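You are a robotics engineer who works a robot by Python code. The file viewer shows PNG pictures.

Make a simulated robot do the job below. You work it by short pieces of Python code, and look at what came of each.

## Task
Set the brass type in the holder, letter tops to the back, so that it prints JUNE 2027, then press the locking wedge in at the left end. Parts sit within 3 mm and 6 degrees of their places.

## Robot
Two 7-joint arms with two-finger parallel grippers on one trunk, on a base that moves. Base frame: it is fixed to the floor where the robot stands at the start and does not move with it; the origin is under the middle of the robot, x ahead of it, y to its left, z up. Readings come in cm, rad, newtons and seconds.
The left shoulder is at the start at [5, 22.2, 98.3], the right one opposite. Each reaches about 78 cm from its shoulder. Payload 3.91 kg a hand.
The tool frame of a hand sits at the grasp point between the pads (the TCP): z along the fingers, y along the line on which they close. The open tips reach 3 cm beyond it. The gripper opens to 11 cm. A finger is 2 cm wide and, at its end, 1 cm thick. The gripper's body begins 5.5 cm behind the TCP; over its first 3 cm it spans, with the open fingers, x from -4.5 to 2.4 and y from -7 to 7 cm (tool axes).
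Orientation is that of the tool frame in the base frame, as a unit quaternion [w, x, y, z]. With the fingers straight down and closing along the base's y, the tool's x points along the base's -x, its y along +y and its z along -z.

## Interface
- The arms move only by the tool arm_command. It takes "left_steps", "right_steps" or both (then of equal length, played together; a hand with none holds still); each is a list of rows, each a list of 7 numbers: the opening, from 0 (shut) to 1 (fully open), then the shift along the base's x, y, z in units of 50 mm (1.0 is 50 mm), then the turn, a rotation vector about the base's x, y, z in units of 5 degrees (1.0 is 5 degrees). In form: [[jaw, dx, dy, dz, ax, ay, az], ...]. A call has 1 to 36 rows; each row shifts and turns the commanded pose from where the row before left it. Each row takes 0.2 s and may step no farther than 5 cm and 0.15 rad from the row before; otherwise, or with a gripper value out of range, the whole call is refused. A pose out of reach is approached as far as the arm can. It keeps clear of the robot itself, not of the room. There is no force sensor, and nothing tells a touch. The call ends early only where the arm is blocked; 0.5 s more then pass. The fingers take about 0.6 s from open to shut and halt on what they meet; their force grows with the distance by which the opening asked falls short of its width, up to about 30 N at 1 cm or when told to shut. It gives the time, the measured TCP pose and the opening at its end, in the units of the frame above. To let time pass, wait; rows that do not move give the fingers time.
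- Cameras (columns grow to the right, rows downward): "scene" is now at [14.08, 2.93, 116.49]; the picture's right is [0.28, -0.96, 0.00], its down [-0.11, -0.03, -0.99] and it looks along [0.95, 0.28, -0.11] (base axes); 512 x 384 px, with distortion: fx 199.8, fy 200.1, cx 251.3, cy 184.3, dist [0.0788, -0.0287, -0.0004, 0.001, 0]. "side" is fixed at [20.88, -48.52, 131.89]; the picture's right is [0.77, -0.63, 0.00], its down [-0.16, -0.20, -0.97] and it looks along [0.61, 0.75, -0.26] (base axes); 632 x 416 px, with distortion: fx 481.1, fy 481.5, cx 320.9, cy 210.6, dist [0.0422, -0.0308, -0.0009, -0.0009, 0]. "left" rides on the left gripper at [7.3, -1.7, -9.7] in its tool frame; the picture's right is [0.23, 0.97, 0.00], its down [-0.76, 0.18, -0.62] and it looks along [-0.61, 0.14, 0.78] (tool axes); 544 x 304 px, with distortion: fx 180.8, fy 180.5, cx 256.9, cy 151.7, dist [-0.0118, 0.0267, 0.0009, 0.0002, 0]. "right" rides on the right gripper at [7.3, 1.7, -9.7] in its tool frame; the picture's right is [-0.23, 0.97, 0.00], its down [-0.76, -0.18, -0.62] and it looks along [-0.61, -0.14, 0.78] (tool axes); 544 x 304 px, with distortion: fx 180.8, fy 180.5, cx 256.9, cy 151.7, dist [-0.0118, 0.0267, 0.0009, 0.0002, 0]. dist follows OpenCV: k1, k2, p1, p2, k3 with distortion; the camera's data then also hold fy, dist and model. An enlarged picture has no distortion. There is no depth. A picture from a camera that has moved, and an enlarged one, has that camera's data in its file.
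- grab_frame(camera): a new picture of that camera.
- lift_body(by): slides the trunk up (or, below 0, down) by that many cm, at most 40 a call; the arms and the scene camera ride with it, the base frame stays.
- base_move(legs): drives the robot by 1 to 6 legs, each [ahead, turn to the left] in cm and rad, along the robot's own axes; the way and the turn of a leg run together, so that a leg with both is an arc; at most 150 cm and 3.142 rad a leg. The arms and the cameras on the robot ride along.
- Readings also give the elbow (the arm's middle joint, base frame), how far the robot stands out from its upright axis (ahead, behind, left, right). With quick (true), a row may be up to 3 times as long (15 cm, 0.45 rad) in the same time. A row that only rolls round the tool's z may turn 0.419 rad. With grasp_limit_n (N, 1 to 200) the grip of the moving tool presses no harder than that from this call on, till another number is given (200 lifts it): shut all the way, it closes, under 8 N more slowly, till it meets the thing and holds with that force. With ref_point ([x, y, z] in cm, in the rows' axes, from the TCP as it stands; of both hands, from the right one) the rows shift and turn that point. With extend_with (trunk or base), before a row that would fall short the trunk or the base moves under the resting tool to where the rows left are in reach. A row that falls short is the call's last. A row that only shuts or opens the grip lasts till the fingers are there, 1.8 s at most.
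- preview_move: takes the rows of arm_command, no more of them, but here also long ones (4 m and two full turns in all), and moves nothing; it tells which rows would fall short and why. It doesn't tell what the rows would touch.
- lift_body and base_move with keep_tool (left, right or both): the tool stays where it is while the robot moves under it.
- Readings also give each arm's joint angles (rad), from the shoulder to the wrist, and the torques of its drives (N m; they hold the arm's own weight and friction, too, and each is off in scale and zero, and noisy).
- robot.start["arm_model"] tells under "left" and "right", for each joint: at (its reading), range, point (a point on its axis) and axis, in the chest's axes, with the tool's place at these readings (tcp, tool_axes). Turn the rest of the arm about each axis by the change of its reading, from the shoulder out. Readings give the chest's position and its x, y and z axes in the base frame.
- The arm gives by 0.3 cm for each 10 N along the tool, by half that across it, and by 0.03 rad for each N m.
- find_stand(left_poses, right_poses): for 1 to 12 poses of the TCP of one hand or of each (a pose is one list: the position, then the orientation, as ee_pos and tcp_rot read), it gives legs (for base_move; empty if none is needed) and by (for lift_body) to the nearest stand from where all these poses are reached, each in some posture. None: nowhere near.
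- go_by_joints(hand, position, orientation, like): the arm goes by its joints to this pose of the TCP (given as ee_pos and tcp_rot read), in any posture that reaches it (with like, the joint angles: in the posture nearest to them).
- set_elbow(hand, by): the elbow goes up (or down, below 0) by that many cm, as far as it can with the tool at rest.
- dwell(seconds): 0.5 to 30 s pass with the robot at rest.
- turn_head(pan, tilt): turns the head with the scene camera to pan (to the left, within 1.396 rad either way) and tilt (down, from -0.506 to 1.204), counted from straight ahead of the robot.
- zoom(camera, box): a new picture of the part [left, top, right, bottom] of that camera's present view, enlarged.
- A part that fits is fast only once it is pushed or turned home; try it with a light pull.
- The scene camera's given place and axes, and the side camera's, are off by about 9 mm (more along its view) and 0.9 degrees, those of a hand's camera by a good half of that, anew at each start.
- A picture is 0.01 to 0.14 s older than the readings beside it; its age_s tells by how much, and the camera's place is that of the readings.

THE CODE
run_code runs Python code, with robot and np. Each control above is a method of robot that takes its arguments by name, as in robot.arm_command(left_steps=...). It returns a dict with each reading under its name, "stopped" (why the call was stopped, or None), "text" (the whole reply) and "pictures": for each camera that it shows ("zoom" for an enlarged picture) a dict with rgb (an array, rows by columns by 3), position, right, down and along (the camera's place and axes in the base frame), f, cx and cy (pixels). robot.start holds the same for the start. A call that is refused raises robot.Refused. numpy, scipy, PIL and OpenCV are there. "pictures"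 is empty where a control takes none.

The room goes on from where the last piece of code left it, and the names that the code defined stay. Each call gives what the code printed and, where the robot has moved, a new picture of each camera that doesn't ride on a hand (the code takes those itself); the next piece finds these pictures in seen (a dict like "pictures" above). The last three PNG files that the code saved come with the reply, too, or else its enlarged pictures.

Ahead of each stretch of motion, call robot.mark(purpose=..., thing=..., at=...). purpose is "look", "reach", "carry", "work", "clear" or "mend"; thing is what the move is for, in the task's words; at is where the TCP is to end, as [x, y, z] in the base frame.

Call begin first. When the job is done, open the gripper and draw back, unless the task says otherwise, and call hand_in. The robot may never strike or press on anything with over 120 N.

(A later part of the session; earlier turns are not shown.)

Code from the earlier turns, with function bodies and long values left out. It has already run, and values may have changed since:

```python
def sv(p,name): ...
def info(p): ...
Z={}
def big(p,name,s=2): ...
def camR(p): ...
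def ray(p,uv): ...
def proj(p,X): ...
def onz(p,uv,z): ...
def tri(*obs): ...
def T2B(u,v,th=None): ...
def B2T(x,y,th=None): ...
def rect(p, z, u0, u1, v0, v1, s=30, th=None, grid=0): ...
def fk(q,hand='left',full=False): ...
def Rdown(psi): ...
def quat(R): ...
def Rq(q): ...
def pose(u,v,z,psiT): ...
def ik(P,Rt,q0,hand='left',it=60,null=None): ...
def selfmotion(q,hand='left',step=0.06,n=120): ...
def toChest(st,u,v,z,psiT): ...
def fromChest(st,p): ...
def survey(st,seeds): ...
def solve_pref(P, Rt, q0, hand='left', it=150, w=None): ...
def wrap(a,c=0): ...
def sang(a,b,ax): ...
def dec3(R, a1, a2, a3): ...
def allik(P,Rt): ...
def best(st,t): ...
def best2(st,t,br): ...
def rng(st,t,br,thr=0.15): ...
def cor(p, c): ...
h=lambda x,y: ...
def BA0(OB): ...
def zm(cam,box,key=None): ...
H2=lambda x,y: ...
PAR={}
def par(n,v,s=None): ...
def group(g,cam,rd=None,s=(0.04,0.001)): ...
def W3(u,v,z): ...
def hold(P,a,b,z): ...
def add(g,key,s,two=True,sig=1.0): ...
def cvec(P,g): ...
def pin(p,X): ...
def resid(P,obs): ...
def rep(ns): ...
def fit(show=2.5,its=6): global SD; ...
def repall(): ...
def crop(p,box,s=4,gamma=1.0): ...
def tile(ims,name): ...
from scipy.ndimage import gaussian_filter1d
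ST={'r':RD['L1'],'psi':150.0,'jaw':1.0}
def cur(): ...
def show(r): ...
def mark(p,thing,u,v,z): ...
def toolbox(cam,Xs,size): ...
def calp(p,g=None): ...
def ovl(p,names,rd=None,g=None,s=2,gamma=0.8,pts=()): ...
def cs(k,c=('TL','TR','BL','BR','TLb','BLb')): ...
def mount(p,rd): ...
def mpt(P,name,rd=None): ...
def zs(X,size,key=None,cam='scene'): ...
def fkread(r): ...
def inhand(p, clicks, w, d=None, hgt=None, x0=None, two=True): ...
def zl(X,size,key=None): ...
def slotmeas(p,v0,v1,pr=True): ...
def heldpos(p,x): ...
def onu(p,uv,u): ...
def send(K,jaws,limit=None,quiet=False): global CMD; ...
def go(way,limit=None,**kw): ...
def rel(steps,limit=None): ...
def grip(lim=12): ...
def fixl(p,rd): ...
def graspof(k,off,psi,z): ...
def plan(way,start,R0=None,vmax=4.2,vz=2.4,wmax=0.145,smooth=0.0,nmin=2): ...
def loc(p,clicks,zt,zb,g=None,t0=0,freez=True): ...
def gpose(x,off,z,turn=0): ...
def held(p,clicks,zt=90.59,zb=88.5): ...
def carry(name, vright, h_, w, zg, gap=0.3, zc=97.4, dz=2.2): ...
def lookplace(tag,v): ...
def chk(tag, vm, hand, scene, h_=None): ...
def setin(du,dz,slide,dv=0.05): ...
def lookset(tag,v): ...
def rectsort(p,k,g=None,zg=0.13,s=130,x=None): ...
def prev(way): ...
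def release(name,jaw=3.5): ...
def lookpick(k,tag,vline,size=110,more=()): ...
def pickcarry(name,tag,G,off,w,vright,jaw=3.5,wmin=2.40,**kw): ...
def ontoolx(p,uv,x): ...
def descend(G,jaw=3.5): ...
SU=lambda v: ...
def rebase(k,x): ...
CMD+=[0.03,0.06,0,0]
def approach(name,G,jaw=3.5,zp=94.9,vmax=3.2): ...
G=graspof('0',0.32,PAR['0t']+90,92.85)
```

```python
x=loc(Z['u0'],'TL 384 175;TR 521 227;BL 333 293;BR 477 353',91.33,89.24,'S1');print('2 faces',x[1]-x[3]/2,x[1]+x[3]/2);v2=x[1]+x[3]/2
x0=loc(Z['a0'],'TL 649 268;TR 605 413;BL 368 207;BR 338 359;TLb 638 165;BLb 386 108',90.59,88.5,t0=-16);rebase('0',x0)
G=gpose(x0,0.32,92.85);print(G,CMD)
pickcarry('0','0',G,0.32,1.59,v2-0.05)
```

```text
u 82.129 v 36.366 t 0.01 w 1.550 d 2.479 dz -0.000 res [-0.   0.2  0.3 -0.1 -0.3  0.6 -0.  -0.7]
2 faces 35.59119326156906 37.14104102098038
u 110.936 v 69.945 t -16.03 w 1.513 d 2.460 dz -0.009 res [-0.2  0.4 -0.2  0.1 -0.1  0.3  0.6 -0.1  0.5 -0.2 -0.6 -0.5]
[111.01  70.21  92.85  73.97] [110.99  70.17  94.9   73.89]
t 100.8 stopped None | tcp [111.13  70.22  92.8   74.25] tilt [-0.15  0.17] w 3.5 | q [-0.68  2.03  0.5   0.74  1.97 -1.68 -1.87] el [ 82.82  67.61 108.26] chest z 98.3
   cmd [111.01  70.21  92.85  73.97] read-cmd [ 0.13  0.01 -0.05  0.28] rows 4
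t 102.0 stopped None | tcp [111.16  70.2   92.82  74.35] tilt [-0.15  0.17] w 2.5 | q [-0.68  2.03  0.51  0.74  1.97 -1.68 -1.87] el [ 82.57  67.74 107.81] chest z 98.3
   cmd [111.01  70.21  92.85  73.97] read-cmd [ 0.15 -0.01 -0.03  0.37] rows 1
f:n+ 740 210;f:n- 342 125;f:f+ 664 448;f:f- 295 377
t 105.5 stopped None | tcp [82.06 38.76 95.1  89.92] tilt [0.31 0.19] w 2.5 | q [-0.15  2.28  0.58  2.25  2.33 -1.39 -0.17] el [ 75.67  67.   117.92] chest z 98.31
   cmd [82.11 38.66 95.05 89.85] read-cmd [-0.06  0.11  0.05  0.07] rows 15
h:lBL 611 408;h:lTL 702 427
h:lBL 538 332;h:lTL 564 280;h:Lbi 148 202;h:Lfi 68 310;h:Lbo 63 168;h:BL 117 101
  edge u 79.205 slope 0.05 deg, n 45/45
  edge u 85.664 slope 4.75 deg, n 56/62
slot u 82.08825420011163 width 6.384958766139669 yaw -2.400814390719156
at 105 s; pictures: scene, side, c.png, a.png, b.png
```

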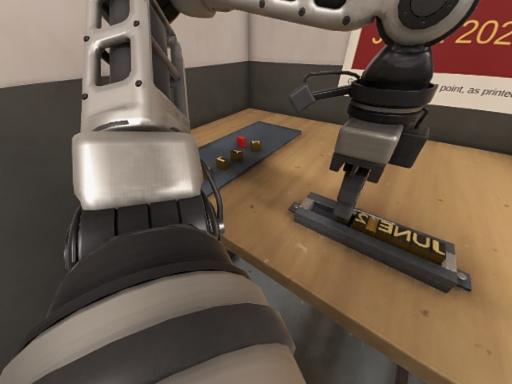

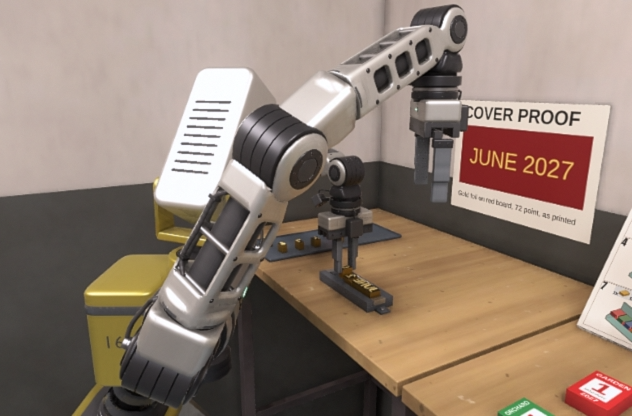

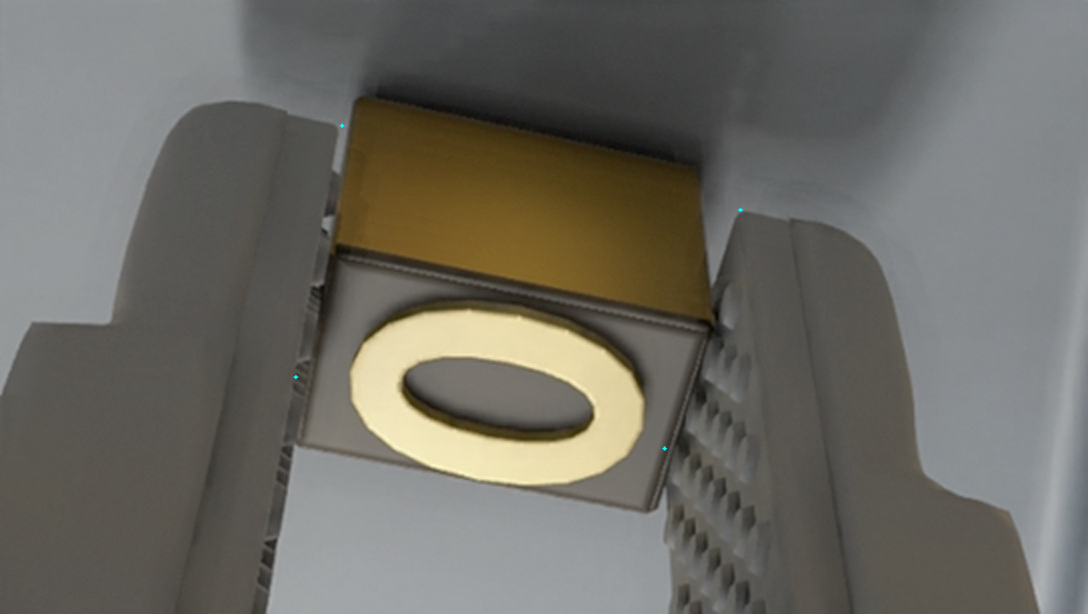

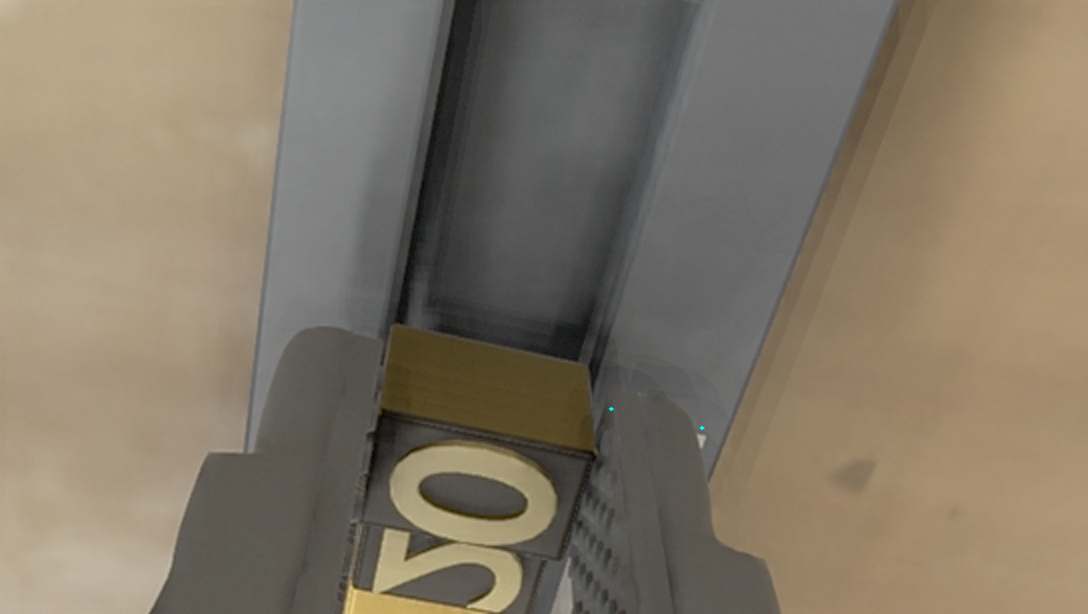

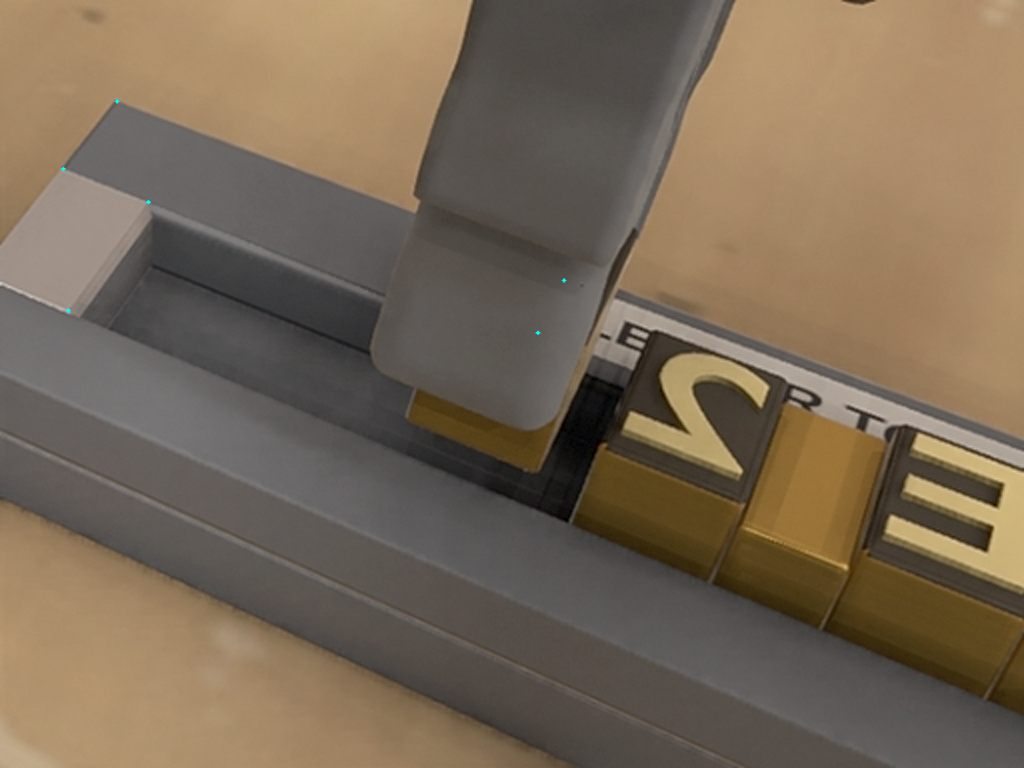

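```python
def slotmeas(p,v0,v1,pr=True):
    q=calp(p);s=100;im=rect(q,PAR['hz'],77.5,87.5,v0,v1,s).astype(float);ok=im.sum(2)>0
    lum=gaussian_filter1d(im[...,0]-im[...,2],3,axis=1);out=[]
    for (ua,ub,sg) in((78.6,79.9,1),(85.0,86.3,-1)):
        r0,r1=int((87.5-ub)*s),int((87.5-ua)*s);pts=[]
        for j in range(5,im.shape[1]-5,5):
            if not ok[r0:r1,j].all():continue
            g=gaussian_filter1d(lum[:,j],2,order=1)[r0:r1]*sg;k=int(np.argmax(g))
            if 3<k<len(g)-4 and g[k]>1.0:
                w=np.clip(g[k-3:k+4],0,None);kk=k+(w@np.arange(-3,4))/w.sum()
                pts.append((v1-(j+.5)/s,87.5-(r0+kk+.5)/s))
        pts=np.array(pts);m=np.abs(pts[:,1]-np.median(pts[:,1]))<0.06
        for it in range(3):
            co=np.polyfit(pts[m,0],pts[m,1],1);e=pts[:,1]-np.polyval(co,pts[:,0]);m=np.abs(e)<max(0.015,2.5*e[m].std())
        out.append(co)
        if pr:print('  edge u %.3f slope %.2f deg, n %d/%d'%(np.polyval(co,(v0+v1)/2),np.degrees(co[0]),m.sum(),len(m)))
    return out
slotmeas(Z['p2a'],38.36,41.56);slotmeas(Z['p0'],40,43.2)
du=chk('0',38.7,[(393,324),(586,365)],dict(FLb=(406,417),FRb=(537,472)))
print('2 now',onu(calp(Z['s0'],'S1'),H2(603,446),82.13-1.24))
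print('label',B2T(*onz(calp(Z['p0']),H2(706,435),90.2)[:2]),PAR['hv']+PAR['lv1'])
```

```text
edge u 79.114 slope 0.08 deg, n 45/45
  edge u 85.497 slope 0.11 deg, n 62/62
  edge u 79.206 slope 0.03 deg, n 44/44
  edge u 85.586 slope 0.07 deg, n 62/62
slot u 82.168; sort edge [80.88 39.15] [83.34 39.14] off centre -0.056 dzc 0.00
   FLb [80.83 39.25 90.64]
   FRb [80.83 37.68 90.63]
2 now [80.89 37.13 91.34]
label [85.29 38.27] 38.386577817029575
at 105 s; pictures: none, as the robot has not moved
```

```python
CMD+=[-0.05,0.1,0.03,0]
r=setin(0.06,1.42,0.56,dv=-0.2);lookset('0',CMD[1])
G=graspof('2b',0.32,PAR['2bt']+90,92.85);print(G)
for n in('W:TR','W:TL','W:BL','2b:BL','2b:BR'):print(n,Rdown(G[3]-9).T@(mpt(PAR,n)-W3(*G[:3])))
```

```text
t 106.9 stopped None | tcp [82.08 38.23 93.63 89.92] tilt [0.2  0.58] w 2.5 | q [-0.2   2.3   0.58  2.27  2.3  -1.34 -0.15] el [ 75.99  65.7  118.07] chest z 98.32
   cmd [82.12 38.2  93.66 89.85] read-cmd [-0.04  0.03 -0.03  0.07] rows 6
h:lBL 664 346;h:lTL 786 371
h:lBL 508 292;h:lTL 535 238;h:Lbi 111 158;h:Lfi 30 269;h:Lbo 25 124;h:BL 79 56
[96.99 64.79 92.85 44.33]
W:TR [ 0.86 -3.48  1.75]
W:TL [ 1.67 -2.33  1.75]
W:BL [ 3.64 -3.71  1.75]
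2b:BL [ 0.45 -1.23  2.26]
2b:BR [-1.09 -1.23  2.26]
at 107 s; pictures: scene, side, a.png, b.png
```

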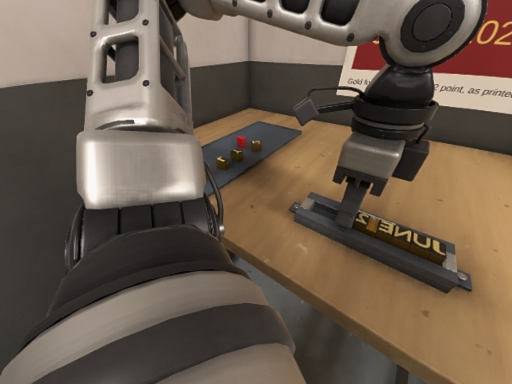

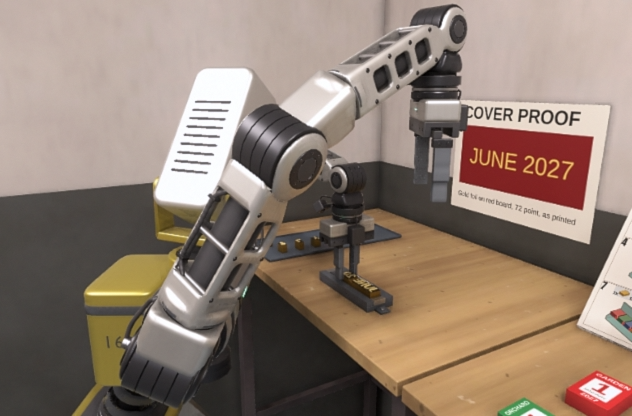

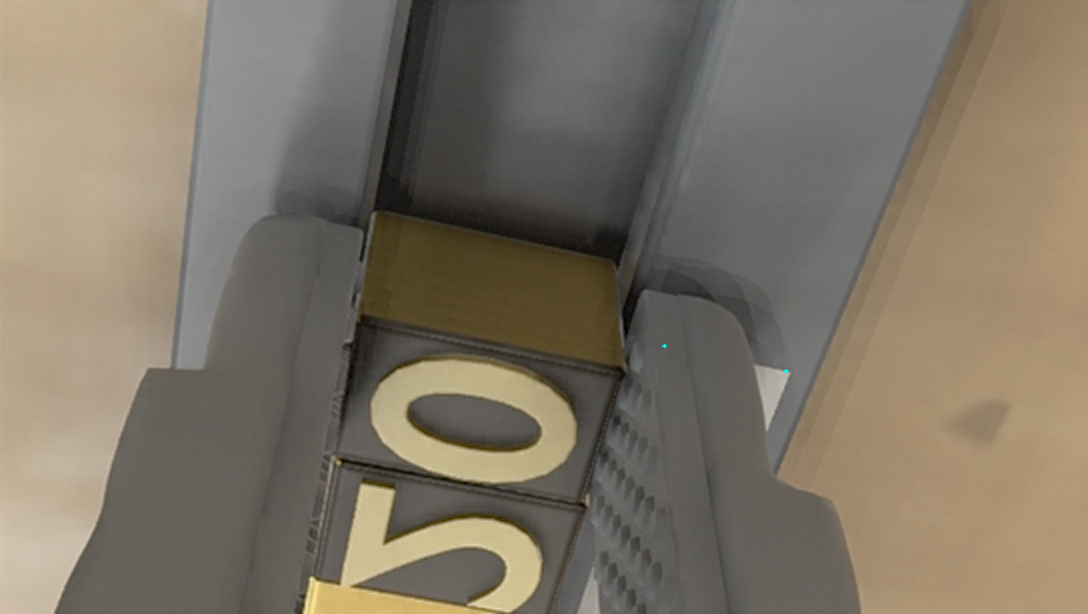

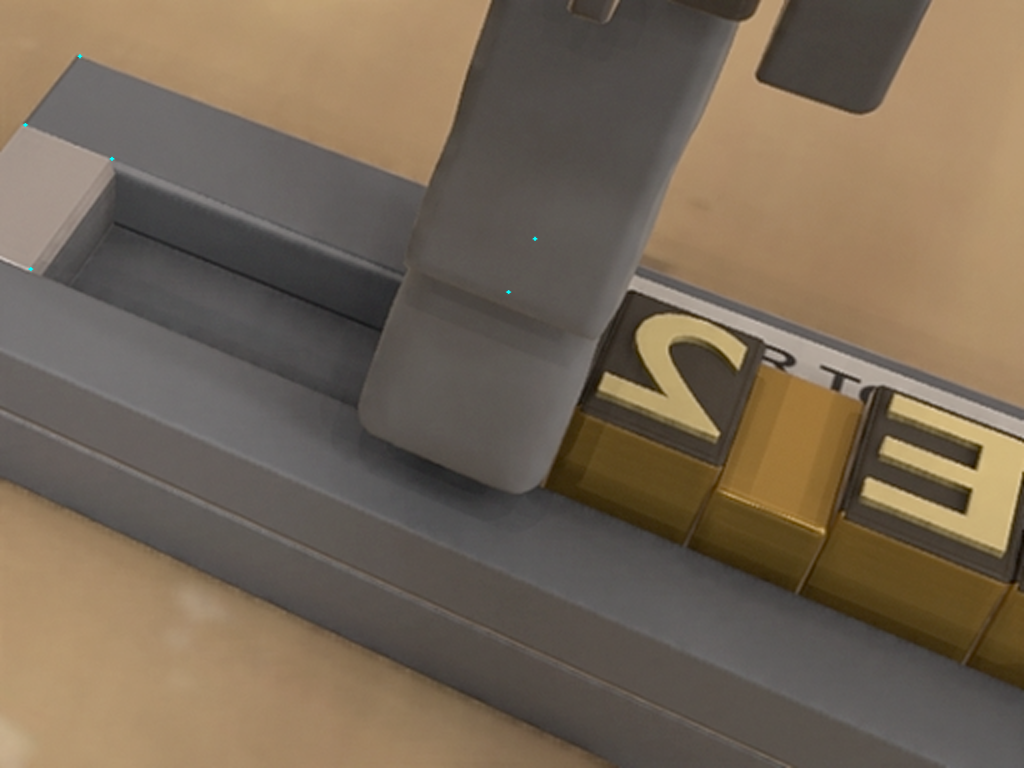

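```python
G=graspof('2b',0.29,PAR['2bt']+90,92.85)
release('0',3.5)
approach('2',G,jaw=3.2,zp=94.8);lookpick('2b','2b',37,more=cs('W',('TL','BL','TR','BR')))
```

```text
t 107.5 stopped None | tcp [82.07 37.98 93.63 89.92] tilt [-0.35  0.3 ] w 3.48 | q [-0.2   2.3   0.58  2.26  2.31 -1.34 -0.16] el [ 76.37  65.65 118.24] chest z 98.31
   cmd [82.12 38.2  93.66 89.85] read-cmd [-0.05 -0.22 -0.03  0.07] rows 1
t 110.7 stopped None | tcp [97.18 64.52 94.79 44.28] tilt [-0.    0.26] w 3.27 | q [ 0.52  1.99 -0.37  1.68  1.95 -1.71 -1.89] el [ 70.9   75.74 109.21] chest z 98.27
   cmd [96.97 64.77 94.8  44.33] read-cmd [ 0.21 -0.25 -0.01 -0.06] rows 14
2b:TL 668 275;2b:TR 624 423;2b:BL 385 215;2b:BR 356 369;2b:TLb 658 170;2b:BLb 402 113;f:n+ 748 306;f:n- 322 216;f:f+ 682 502;f:f- 288 425;W:TL 266 72;W:TR 106 136
h:lBR 930 434;h:lTR 944 370;h:lBL 413 233;h:lTL 439 180;h:Lbi 23 102
at 111 s; pictures: scene, side, a.png, b.png
```

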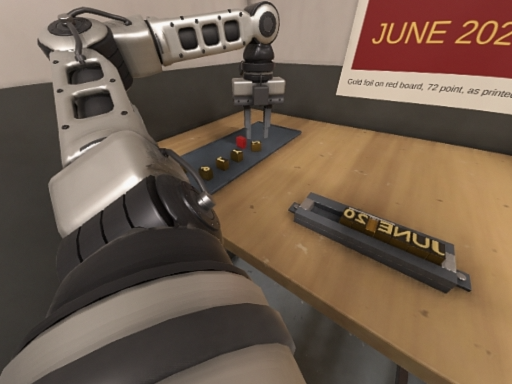

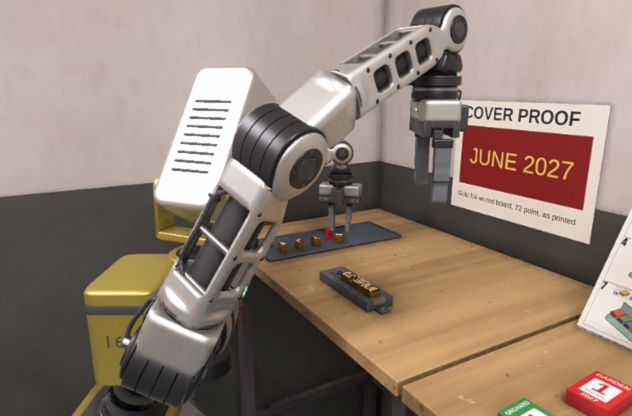

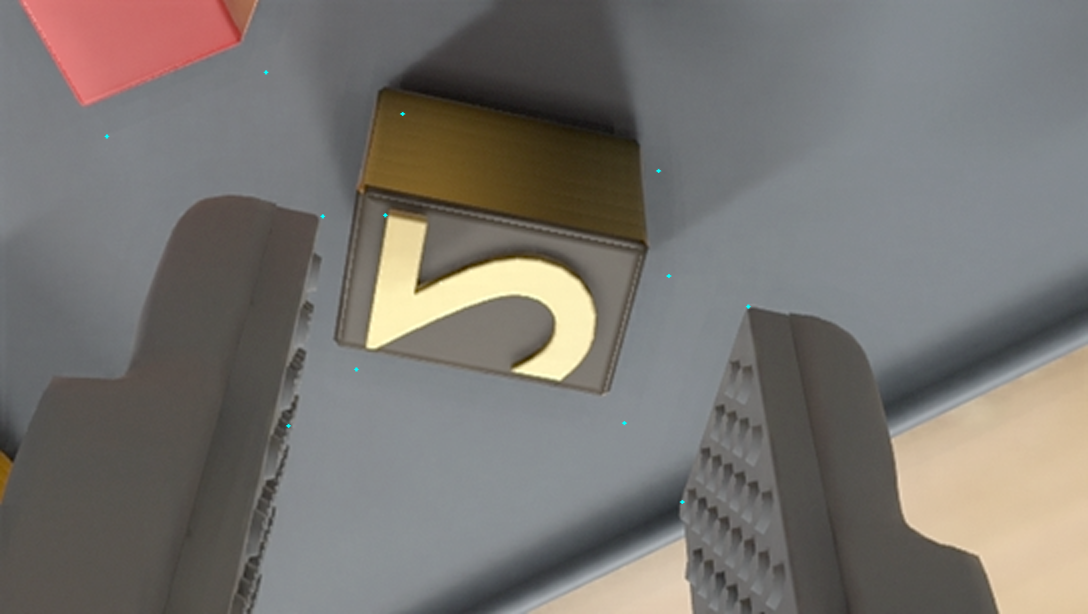

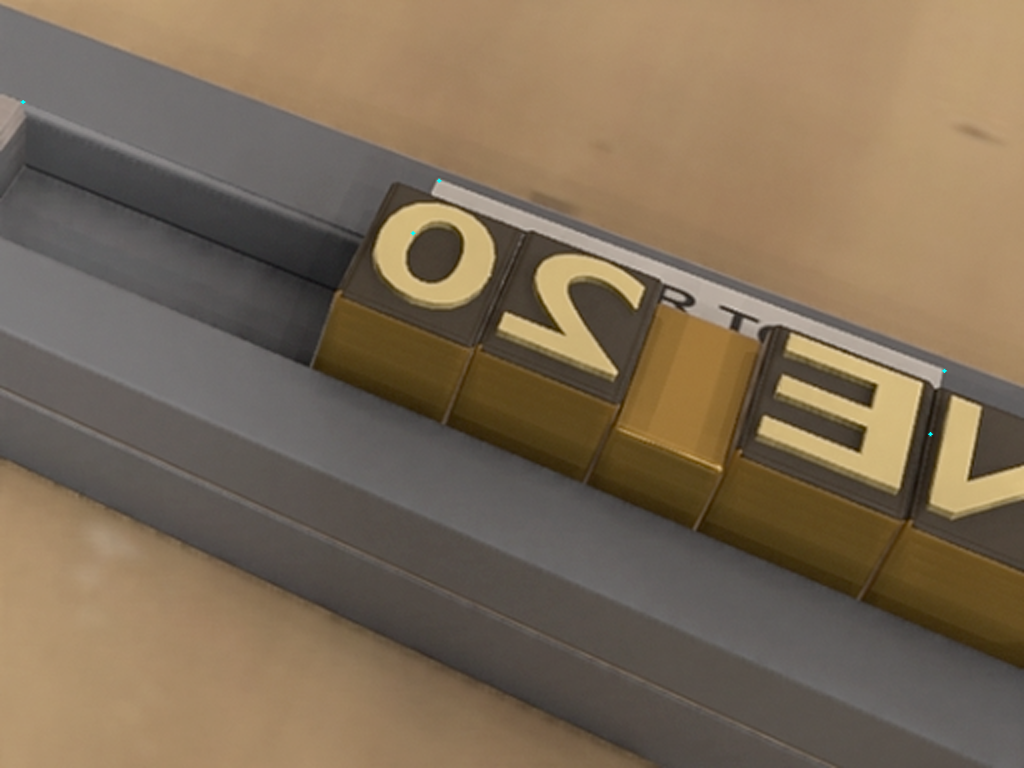

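```python
x=loc(Z['u2b'],'TL 395 181;TR 528 232;BL 338 290;BR 474 349',91.33,89.24,'S1');print('0 faces',x[1]-x[3]/2,x[1]+x[3]/2);v0_=x[1]+x[3]/2
x2=loc(Z['a2b'],'TL 649 244;TR 607 395;BL 361 185;BR 333 342;TLb 638 142;BLb 380 87',90.59,88.5,t0=-46);rebase('2b',x2)
G=gpose(x2,0.29,92.85);print(G,CMD)
def descend(G,jaw=3.5):
    d=G-CMD
    return send([CMD+d*[.85,.85,.15,.85],CMD+d*[1,1,.45,1],CMD+d*[1,1,.8,1],G],[jaw]*4)
pickcarry('2','2b',G,0.29,1.59,v0_-0.05,jaw=3.2)
```

```text
u 82.115 v 37.948 t -0.67 w 1.602 d 2.473 dz -0.001 res [ 0.5  0.1 -0.1 -0.  -0.8  0.7  0.4 -0.7]
0 faces 37.1468659839996 38.749198204683644
u 96.761 v 64.891 t -45.07 w 1.526 d 2.472 dz -0.007 res [-0.5  0.4 -0.5 -0.1 -0.6  0.2  0.7  0.1  1.1 -0.1 -0.1 -0.6]
[96.97 64.77 92.85 44.93] [96.97 64.44 94.8  44.33]
t 111.8 stopped None | tcp [96.92 64.96 92.82 45.  ] tilt [0.15 0.21] w 3.27 | q [ 0.56  1.99 -0.47  1.71  1.93 -1.65 -1.89] el [ 70.28  76.34 108.93] chest z 98.27
   cmd [96.97 64.77 92.85 44.93] read-cmd [-0.05  0.19 -0.03  0.07] rows 4
t 113.0 stopped None | tcp [96.92 64.96 92.83 45.  ] tilt [0.15 0.21] w 2.48 | q [ 0.56  1.99 -0.47  1.71  1.93 -1.65 -1.89] el [ 70.28  76.34 108.93] chest z 98.27
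   cmd [96.97 64.77 92.85 44.93] read-cmd [-0.05  0.19 -0.02  0.07] rows 1
f:n+ 691 149;f:n- 295 65;f:f+ 615 388;f:f- 249 317
t 115.9 stopped None | tcp [82.08 40.6  94.98 90.08] tilt [0. 0.] w 2.49 | q [-0.02  2.3   0.43  2.28  2.36 -1.36 -0.26] el [ 73.36  67.71 118.68] chest z 98.24
   cmd [82.12 40.23 95.05 89.85] read-cmd [-0.04  0.37 -0.07  0.23] rows 12
h:lBL 581 497;h:lTL 667 514;h:Lbi 667 124;h:Lfi 429 64;h:Lbo 703 7;h:BL 871 52
h:lBL 665 387;h:lTL 691 334;h:Lbi 271 255;h:Lfi 190 365;h:Lbo 184 221;h:Lfo 100 327;h:BL 239 153;h:FL 49 391
  edge u 79.213 slope 0.23 deg, n 43/43
  edge u 85.607 slope 0.11 deg, n 60/60
slot u 82.17655510527116 width 6.396198074518487 yaw -0.17178527419786302
at 116 s; pictures: scene, side, c.png, a.png, b.png
```

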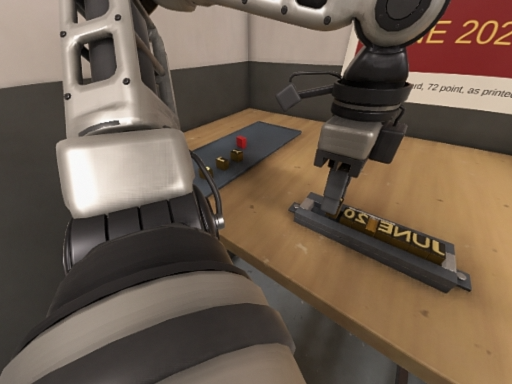

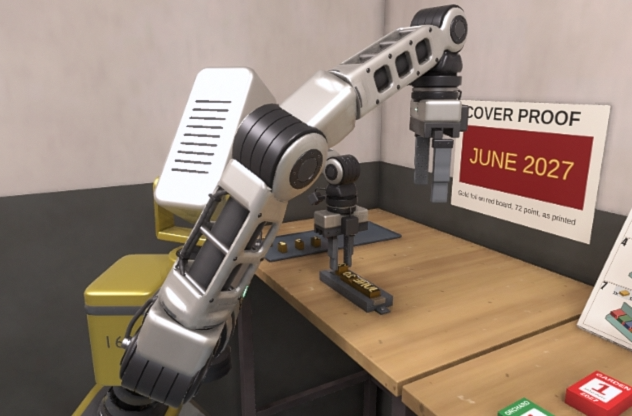

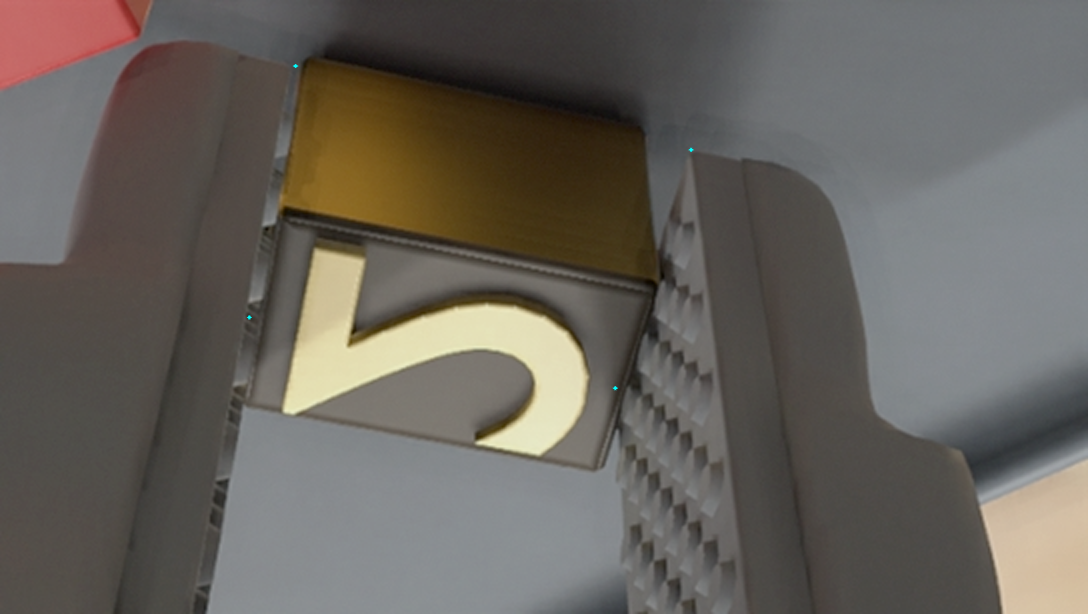

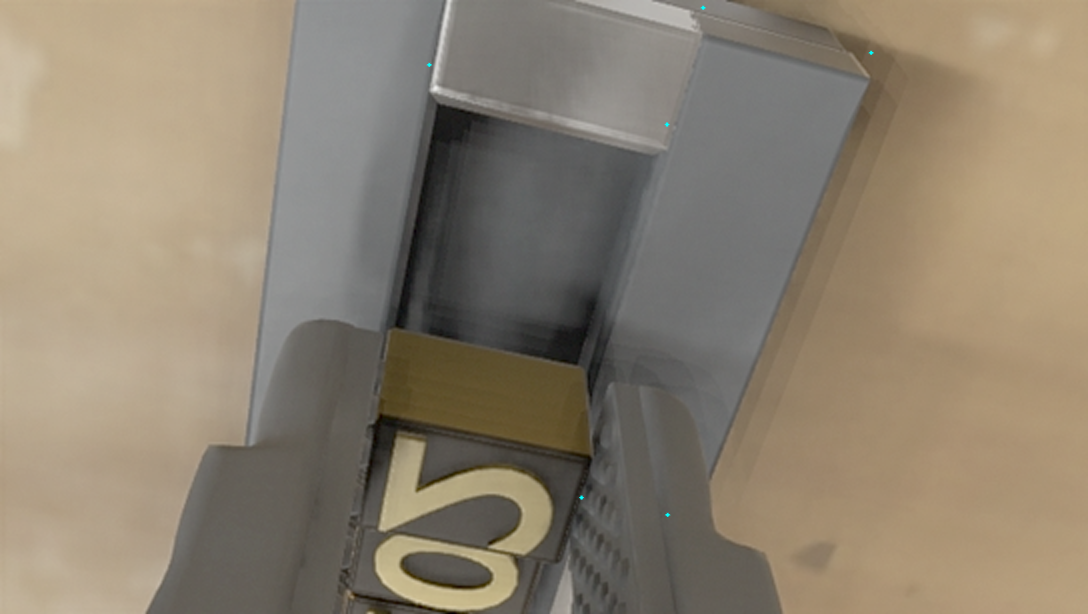

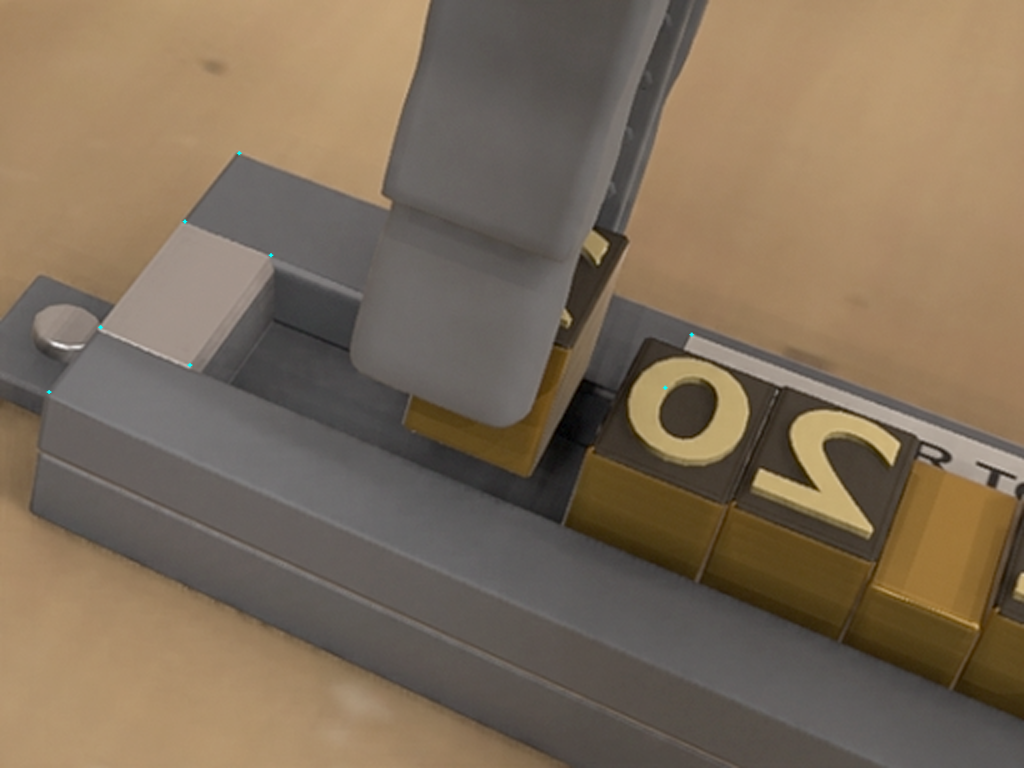

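```python
du=chk('2b',40.3,[(391,327),(584,368)],dict(FLb=(402,424),FRb=(527,478),FRt=(568,348),BRt=(629,238)))
print('0 now',onu(calp(Z['s2b'],'S1'),H2(592,450),82.115-1.24))
print('BL',B2T(*onz(calp(Z['p2b']),H2(869,77),90.18)[:2]),B2T(*mpt(PAR,'h:BL')[:2]))
qs=calp(Z['s2b'],'S1')
for uv in((271,256),(275,271),(274,320)):print(onu(qs,H2(*uv),83.43))
```

```text
slot u 82.176; sort edge [80.86 40.55] [83.35 40.55] off centre -0.069 dzc -0.04
   FLb [80.82 40.85 90.58]
   FRb [80.82 39.29 90.54]
   FRt [80.82 39.31 92.67]
   BRt [83.3  39.29 92.69]
0 now [80.88 38.71 91.3 ]
BL [85.59 44.6 ] [85.5  44.85]
[83.43 43.55 90.25]
[83.43 43.45 90.02]
[83.43 43.31 89.19]
at 116 s; pictures: none, as the robot has not moved
```

```python
CMD+=[-0.06,0.25,-0.02,0]
r=setin(0.07,1.35,0.56,dv=-0.2);lookset('2b',CMD[1])
G=graspof('7',0.32,PAR['7t']+90,92.85);print(G)
print(prev([np.r_[CMD[:2],97,CMD[3]],np.r_[G[:2],97,G[3]],G,np.r_[G[:2],97.4,G[3]],(82.1,42,97.4,90),(82.1,41.5,93.6,90)]))
```

```text
t 117.4 stopped None | tcp [82.12 40.02 93.61 89.92] tilt [-0.27  0.38] w 2.49 | q [-0.07  2.31  0.43  2.29  2.33 -1.31 -0.24] el [ 74.39  66.92 118.87] chest z 98.23
   cmd [82.13 39.92 93.68 89.85] read-cmd [-0.01  0.1  -0.07  0.07] rows 6
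h:lBL 645 490;h:lTL 759 513
h:lBL 655 352;h:lTL 681 299;h:Lbi 260 219;h:Lfi 179 329;h:Lbo 174 185;h:Lfo 89 291;h:BL 228 117;h:FL 38 356
[78.32 71.75 92.85 17.27]
every row is in reach
at 117 s; pictures: scene, side, a.png, b.png
```

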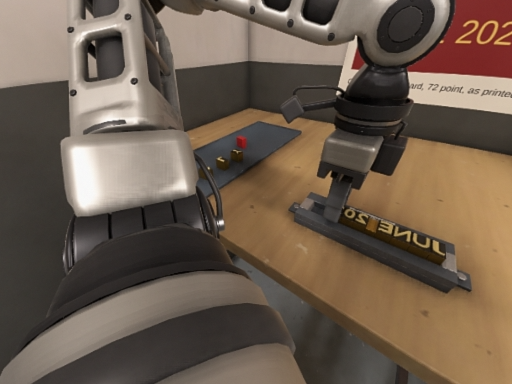

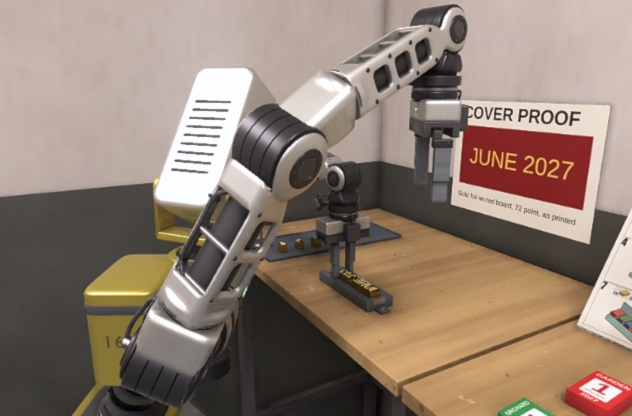

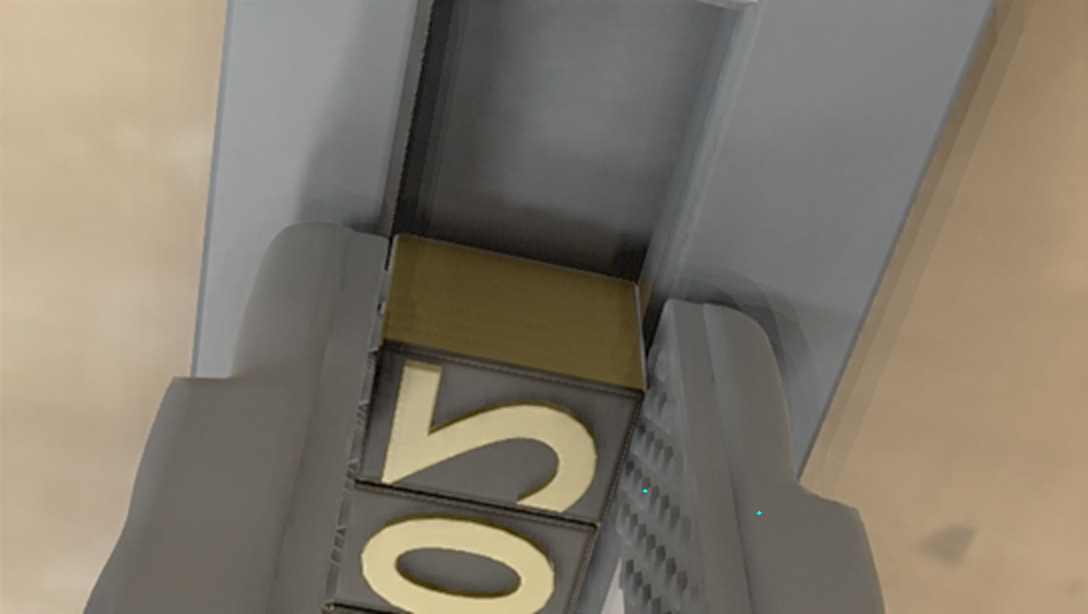

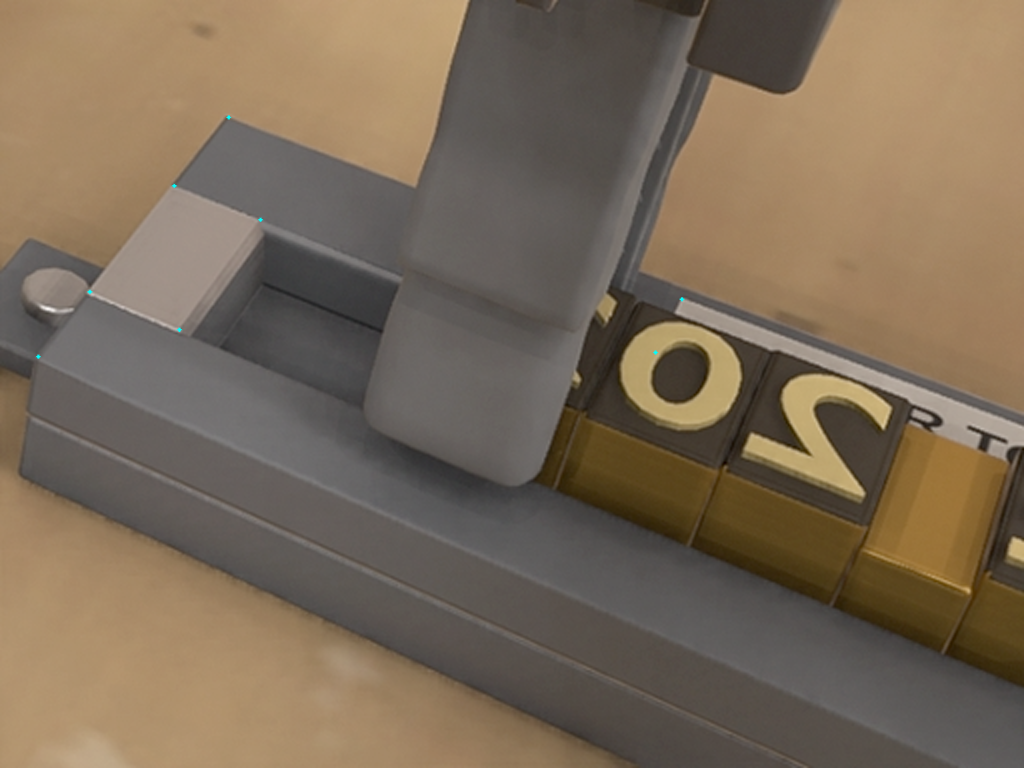

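```python
release('2',3.5)
approach('7',G,jaw=3.5,vmax=2.6);lookpick('7','7',39.5)
```

```text
t 118.0 stopped None | tcp [82.32 39.8  93.61 89.92] tilt [-0.27  0.38] w 3.5 | q [-0.07  2.32  0.43  2.29  2.33 -1.31 -0.24] el [ 73.85  66.61 118.94] chest z 98.24
   cmd [82.13 39.92 93.68 89.85] read-cmd [ 0.19 -0.13 -0.07  0.07] rows 1
t 121.7 stopped None | tcp [78.37 71.8  94.84 17.49] tilt [ 0.14 -0.09] w 3.5 | q [ 1.4   2.45 -0.95  2.13  1.97 -1.92 -2.53] el [ 52.28  78.23 102.95] chest z 98.53
   cmd [78.32 71.75 94.9  17.27] read-cmd [ 0.05  0.06 -0.06  0.22] rows 16
7:TL 644 261;7:TR 602 400;7:BL 363 201;7:BR 335 347;7:TLb 634 156;7:BLb 380 100;f:n+ 742 294;f:n- 288 198;f:f+ 675 489;f:f- 254 407
h:lBL 625 320;h:lTL 651 268;h:Lbi 237 189;h:Lfi 158 298;h:Lbo 153 156;h:Lfo 70 260;h:BL 206 88;h:FL 19 324
at 122 s; pictures: scene, side, a.png, b.png
```

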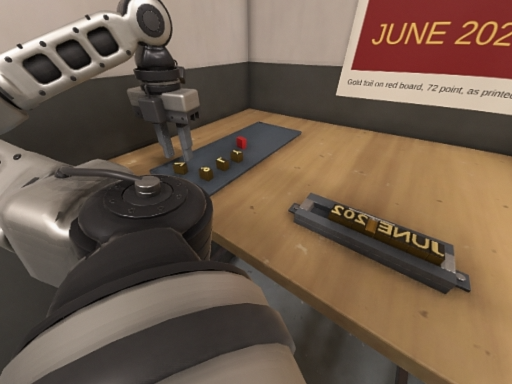

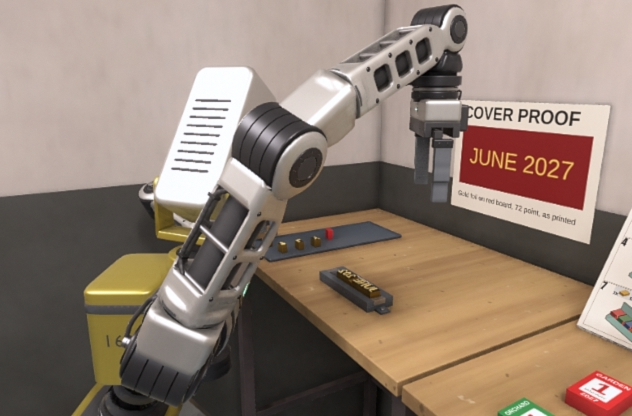

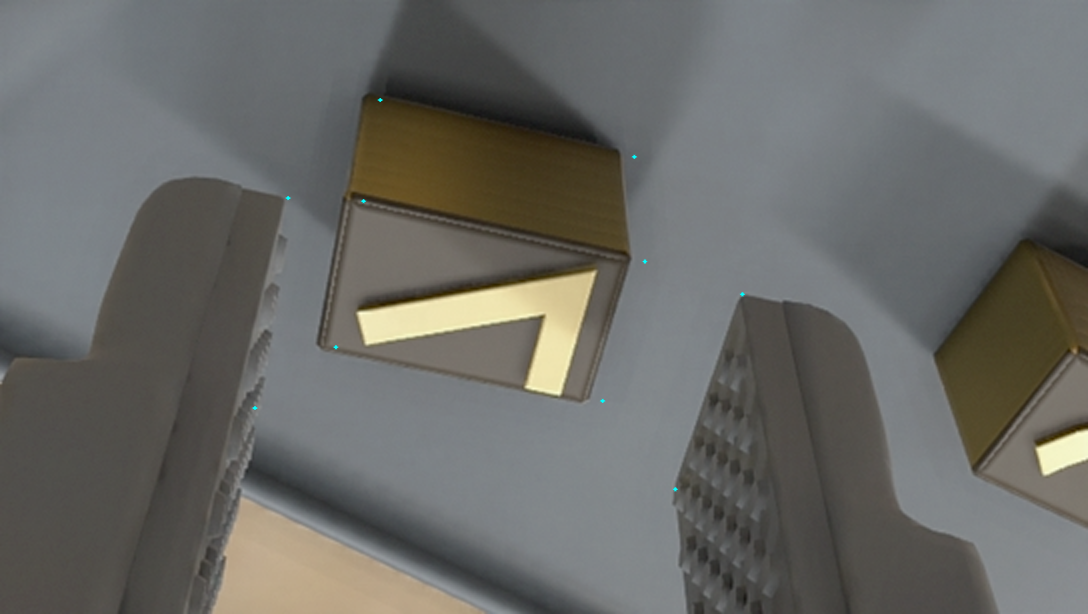

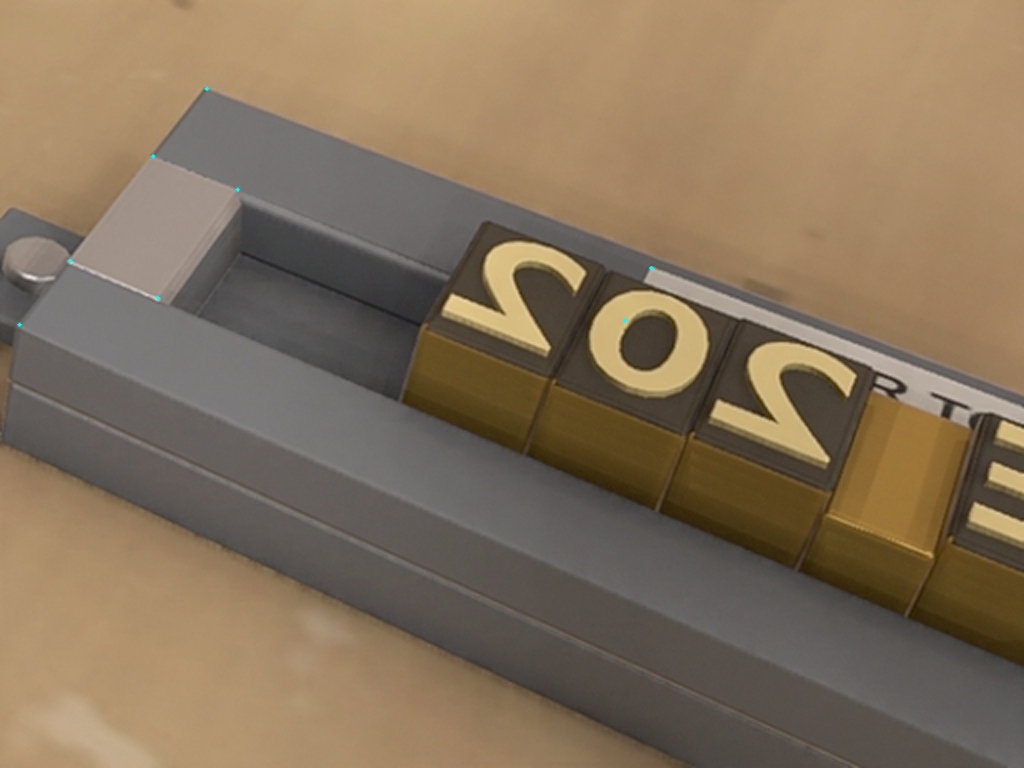

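```python
x=loc(Z['u7'],'TL 485 220;TR 610 270;BL 423 326;BR 552 381',91.33,89.24,'S1');print('2 faces',x[1]-x[3]/2,x[1]+x[3]/2);v2b=x[1]+x[3]/2
x7=loc(Z['a7'],'TL 631 255;TR 587 403;BL 347 194;BR 316 347;TLb 620 151;BLb 365 94',90.59,88.5,t0=-72)
G=gpose(x7,0.32,92.85);print(G,CMD)
def carry(name,vright,h_,w,zg,gap=0.3,zc=97.4,dz=2.2,vmax=2.8):
    v=vright+gap+w/2-h_[0];u=SU(v)-h_[1]
    mark('carry',name if 'wedge' in name else 'type %s into the holder'%name,u,v-gap,zg+0.8)
    d=np.array([CMD[0]-u,CMD[1]-v]);d/=np.linalg.norm(d);dp=np.clip(CMD[3]-89.85,-3,3)
    return go([(CMD[0],CMD[1],zc,CMD[3],0),(u+0.4*d[0],v+0.8*d[1],zc,89.85+dp,0),(u,v,zg+dz,89.85,0)],smooth=0.35,vmax=vmax)
SU=lambda v:82.15
pickcarry('7','7',G,0.32,1.59,v2b-0.1)
```

```text
u 82.132 v 39.517 t -0.37 w 1.604 d 2.487 dz 0.001 res [ 0.2  0.8  0.2 -0.5 -0.6  0.4  0.2 -0.7]
2 faces 38.715009271753225 40.31899552908481
u 77.964 v 71.786 t -72.92 w 1.539 d 2.487 dz 0.001 res [-0.3  0.4 -0.5 -0.4 -0.5 -0.2  0.9  0.4  0.8  0.3 -0.3 -0.5]
[78.27 71.88 92.85 17.08] [78.32 71.75 94.9  17.27]
t 122.7 stopped None | tcp [78.35 71.82 92.86 17.49] tilt [ 0.25 -0.06] w 3.5 | q [ 1.43  2.47 -1.03  2.16  1.92 -1.87 -2.54] el [ 51.7   78.16 102.74] chest z 98.53
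   cmd [78.27 71.88 92.85 17.08] read-cmd [ 0.08 -0.06  0.01  0.41] rows 4
t 123.9 stopped None | tcp [78.35 71.82 92.87 17.49] tilt [ 0.25 -0.06] w 2.51 | q [ 1.43  2.47 -1.03  2.16  1.92 -1.87 -2.54] el [ 51.7   78.16 102.74] chest z 98.53
   cmd [78.27 71.88 92.85 17.08] read-cmd [ 0.08 -0.06  0.02  0.41] rows 1
f:n+ 705 180;f:n- 305 95;f:f+ 629 419;f:f- 259 347
t 127.5 stopped None | tcp [82.17 41.74 94.82 90.24] tilt [0.15 0.17] w 2.51 | q [ 0.04  2.29  0.35  2.29  2.36 -1.36 -0.3 ] el [ 72.25  68.66 118.48] chest z 98.25
   cmd [82.15 41.78 95.05 89.85] read-cmd [ 0.02 -0.05 -0.23  0.39] rows 16
h:lBL 564 606;h:Lbi 638 274;h:Lfi 415 222;h:Lbo 670 171;h:Lfo 435 113;h:BL 828 211;h:FL 296 79
h:lBL 792 434;h:lTL 818 381;h:Lbi 399 302;h:Lfi 318 412;h:Lbo 313 269;h:Lfo 229 374;h:BL 367 200;h:FL 177 439
  edge u 79.049 slope 0.18 deg, n 36/48
  edge u 85.486 slope -0.03 deg, n 36/37
slot u 82.03884505434952 width 6.440446918622073 yaw -0.07129418905633357
at 128 s; pictures: scene, side, c.png, a.png, b.png
```

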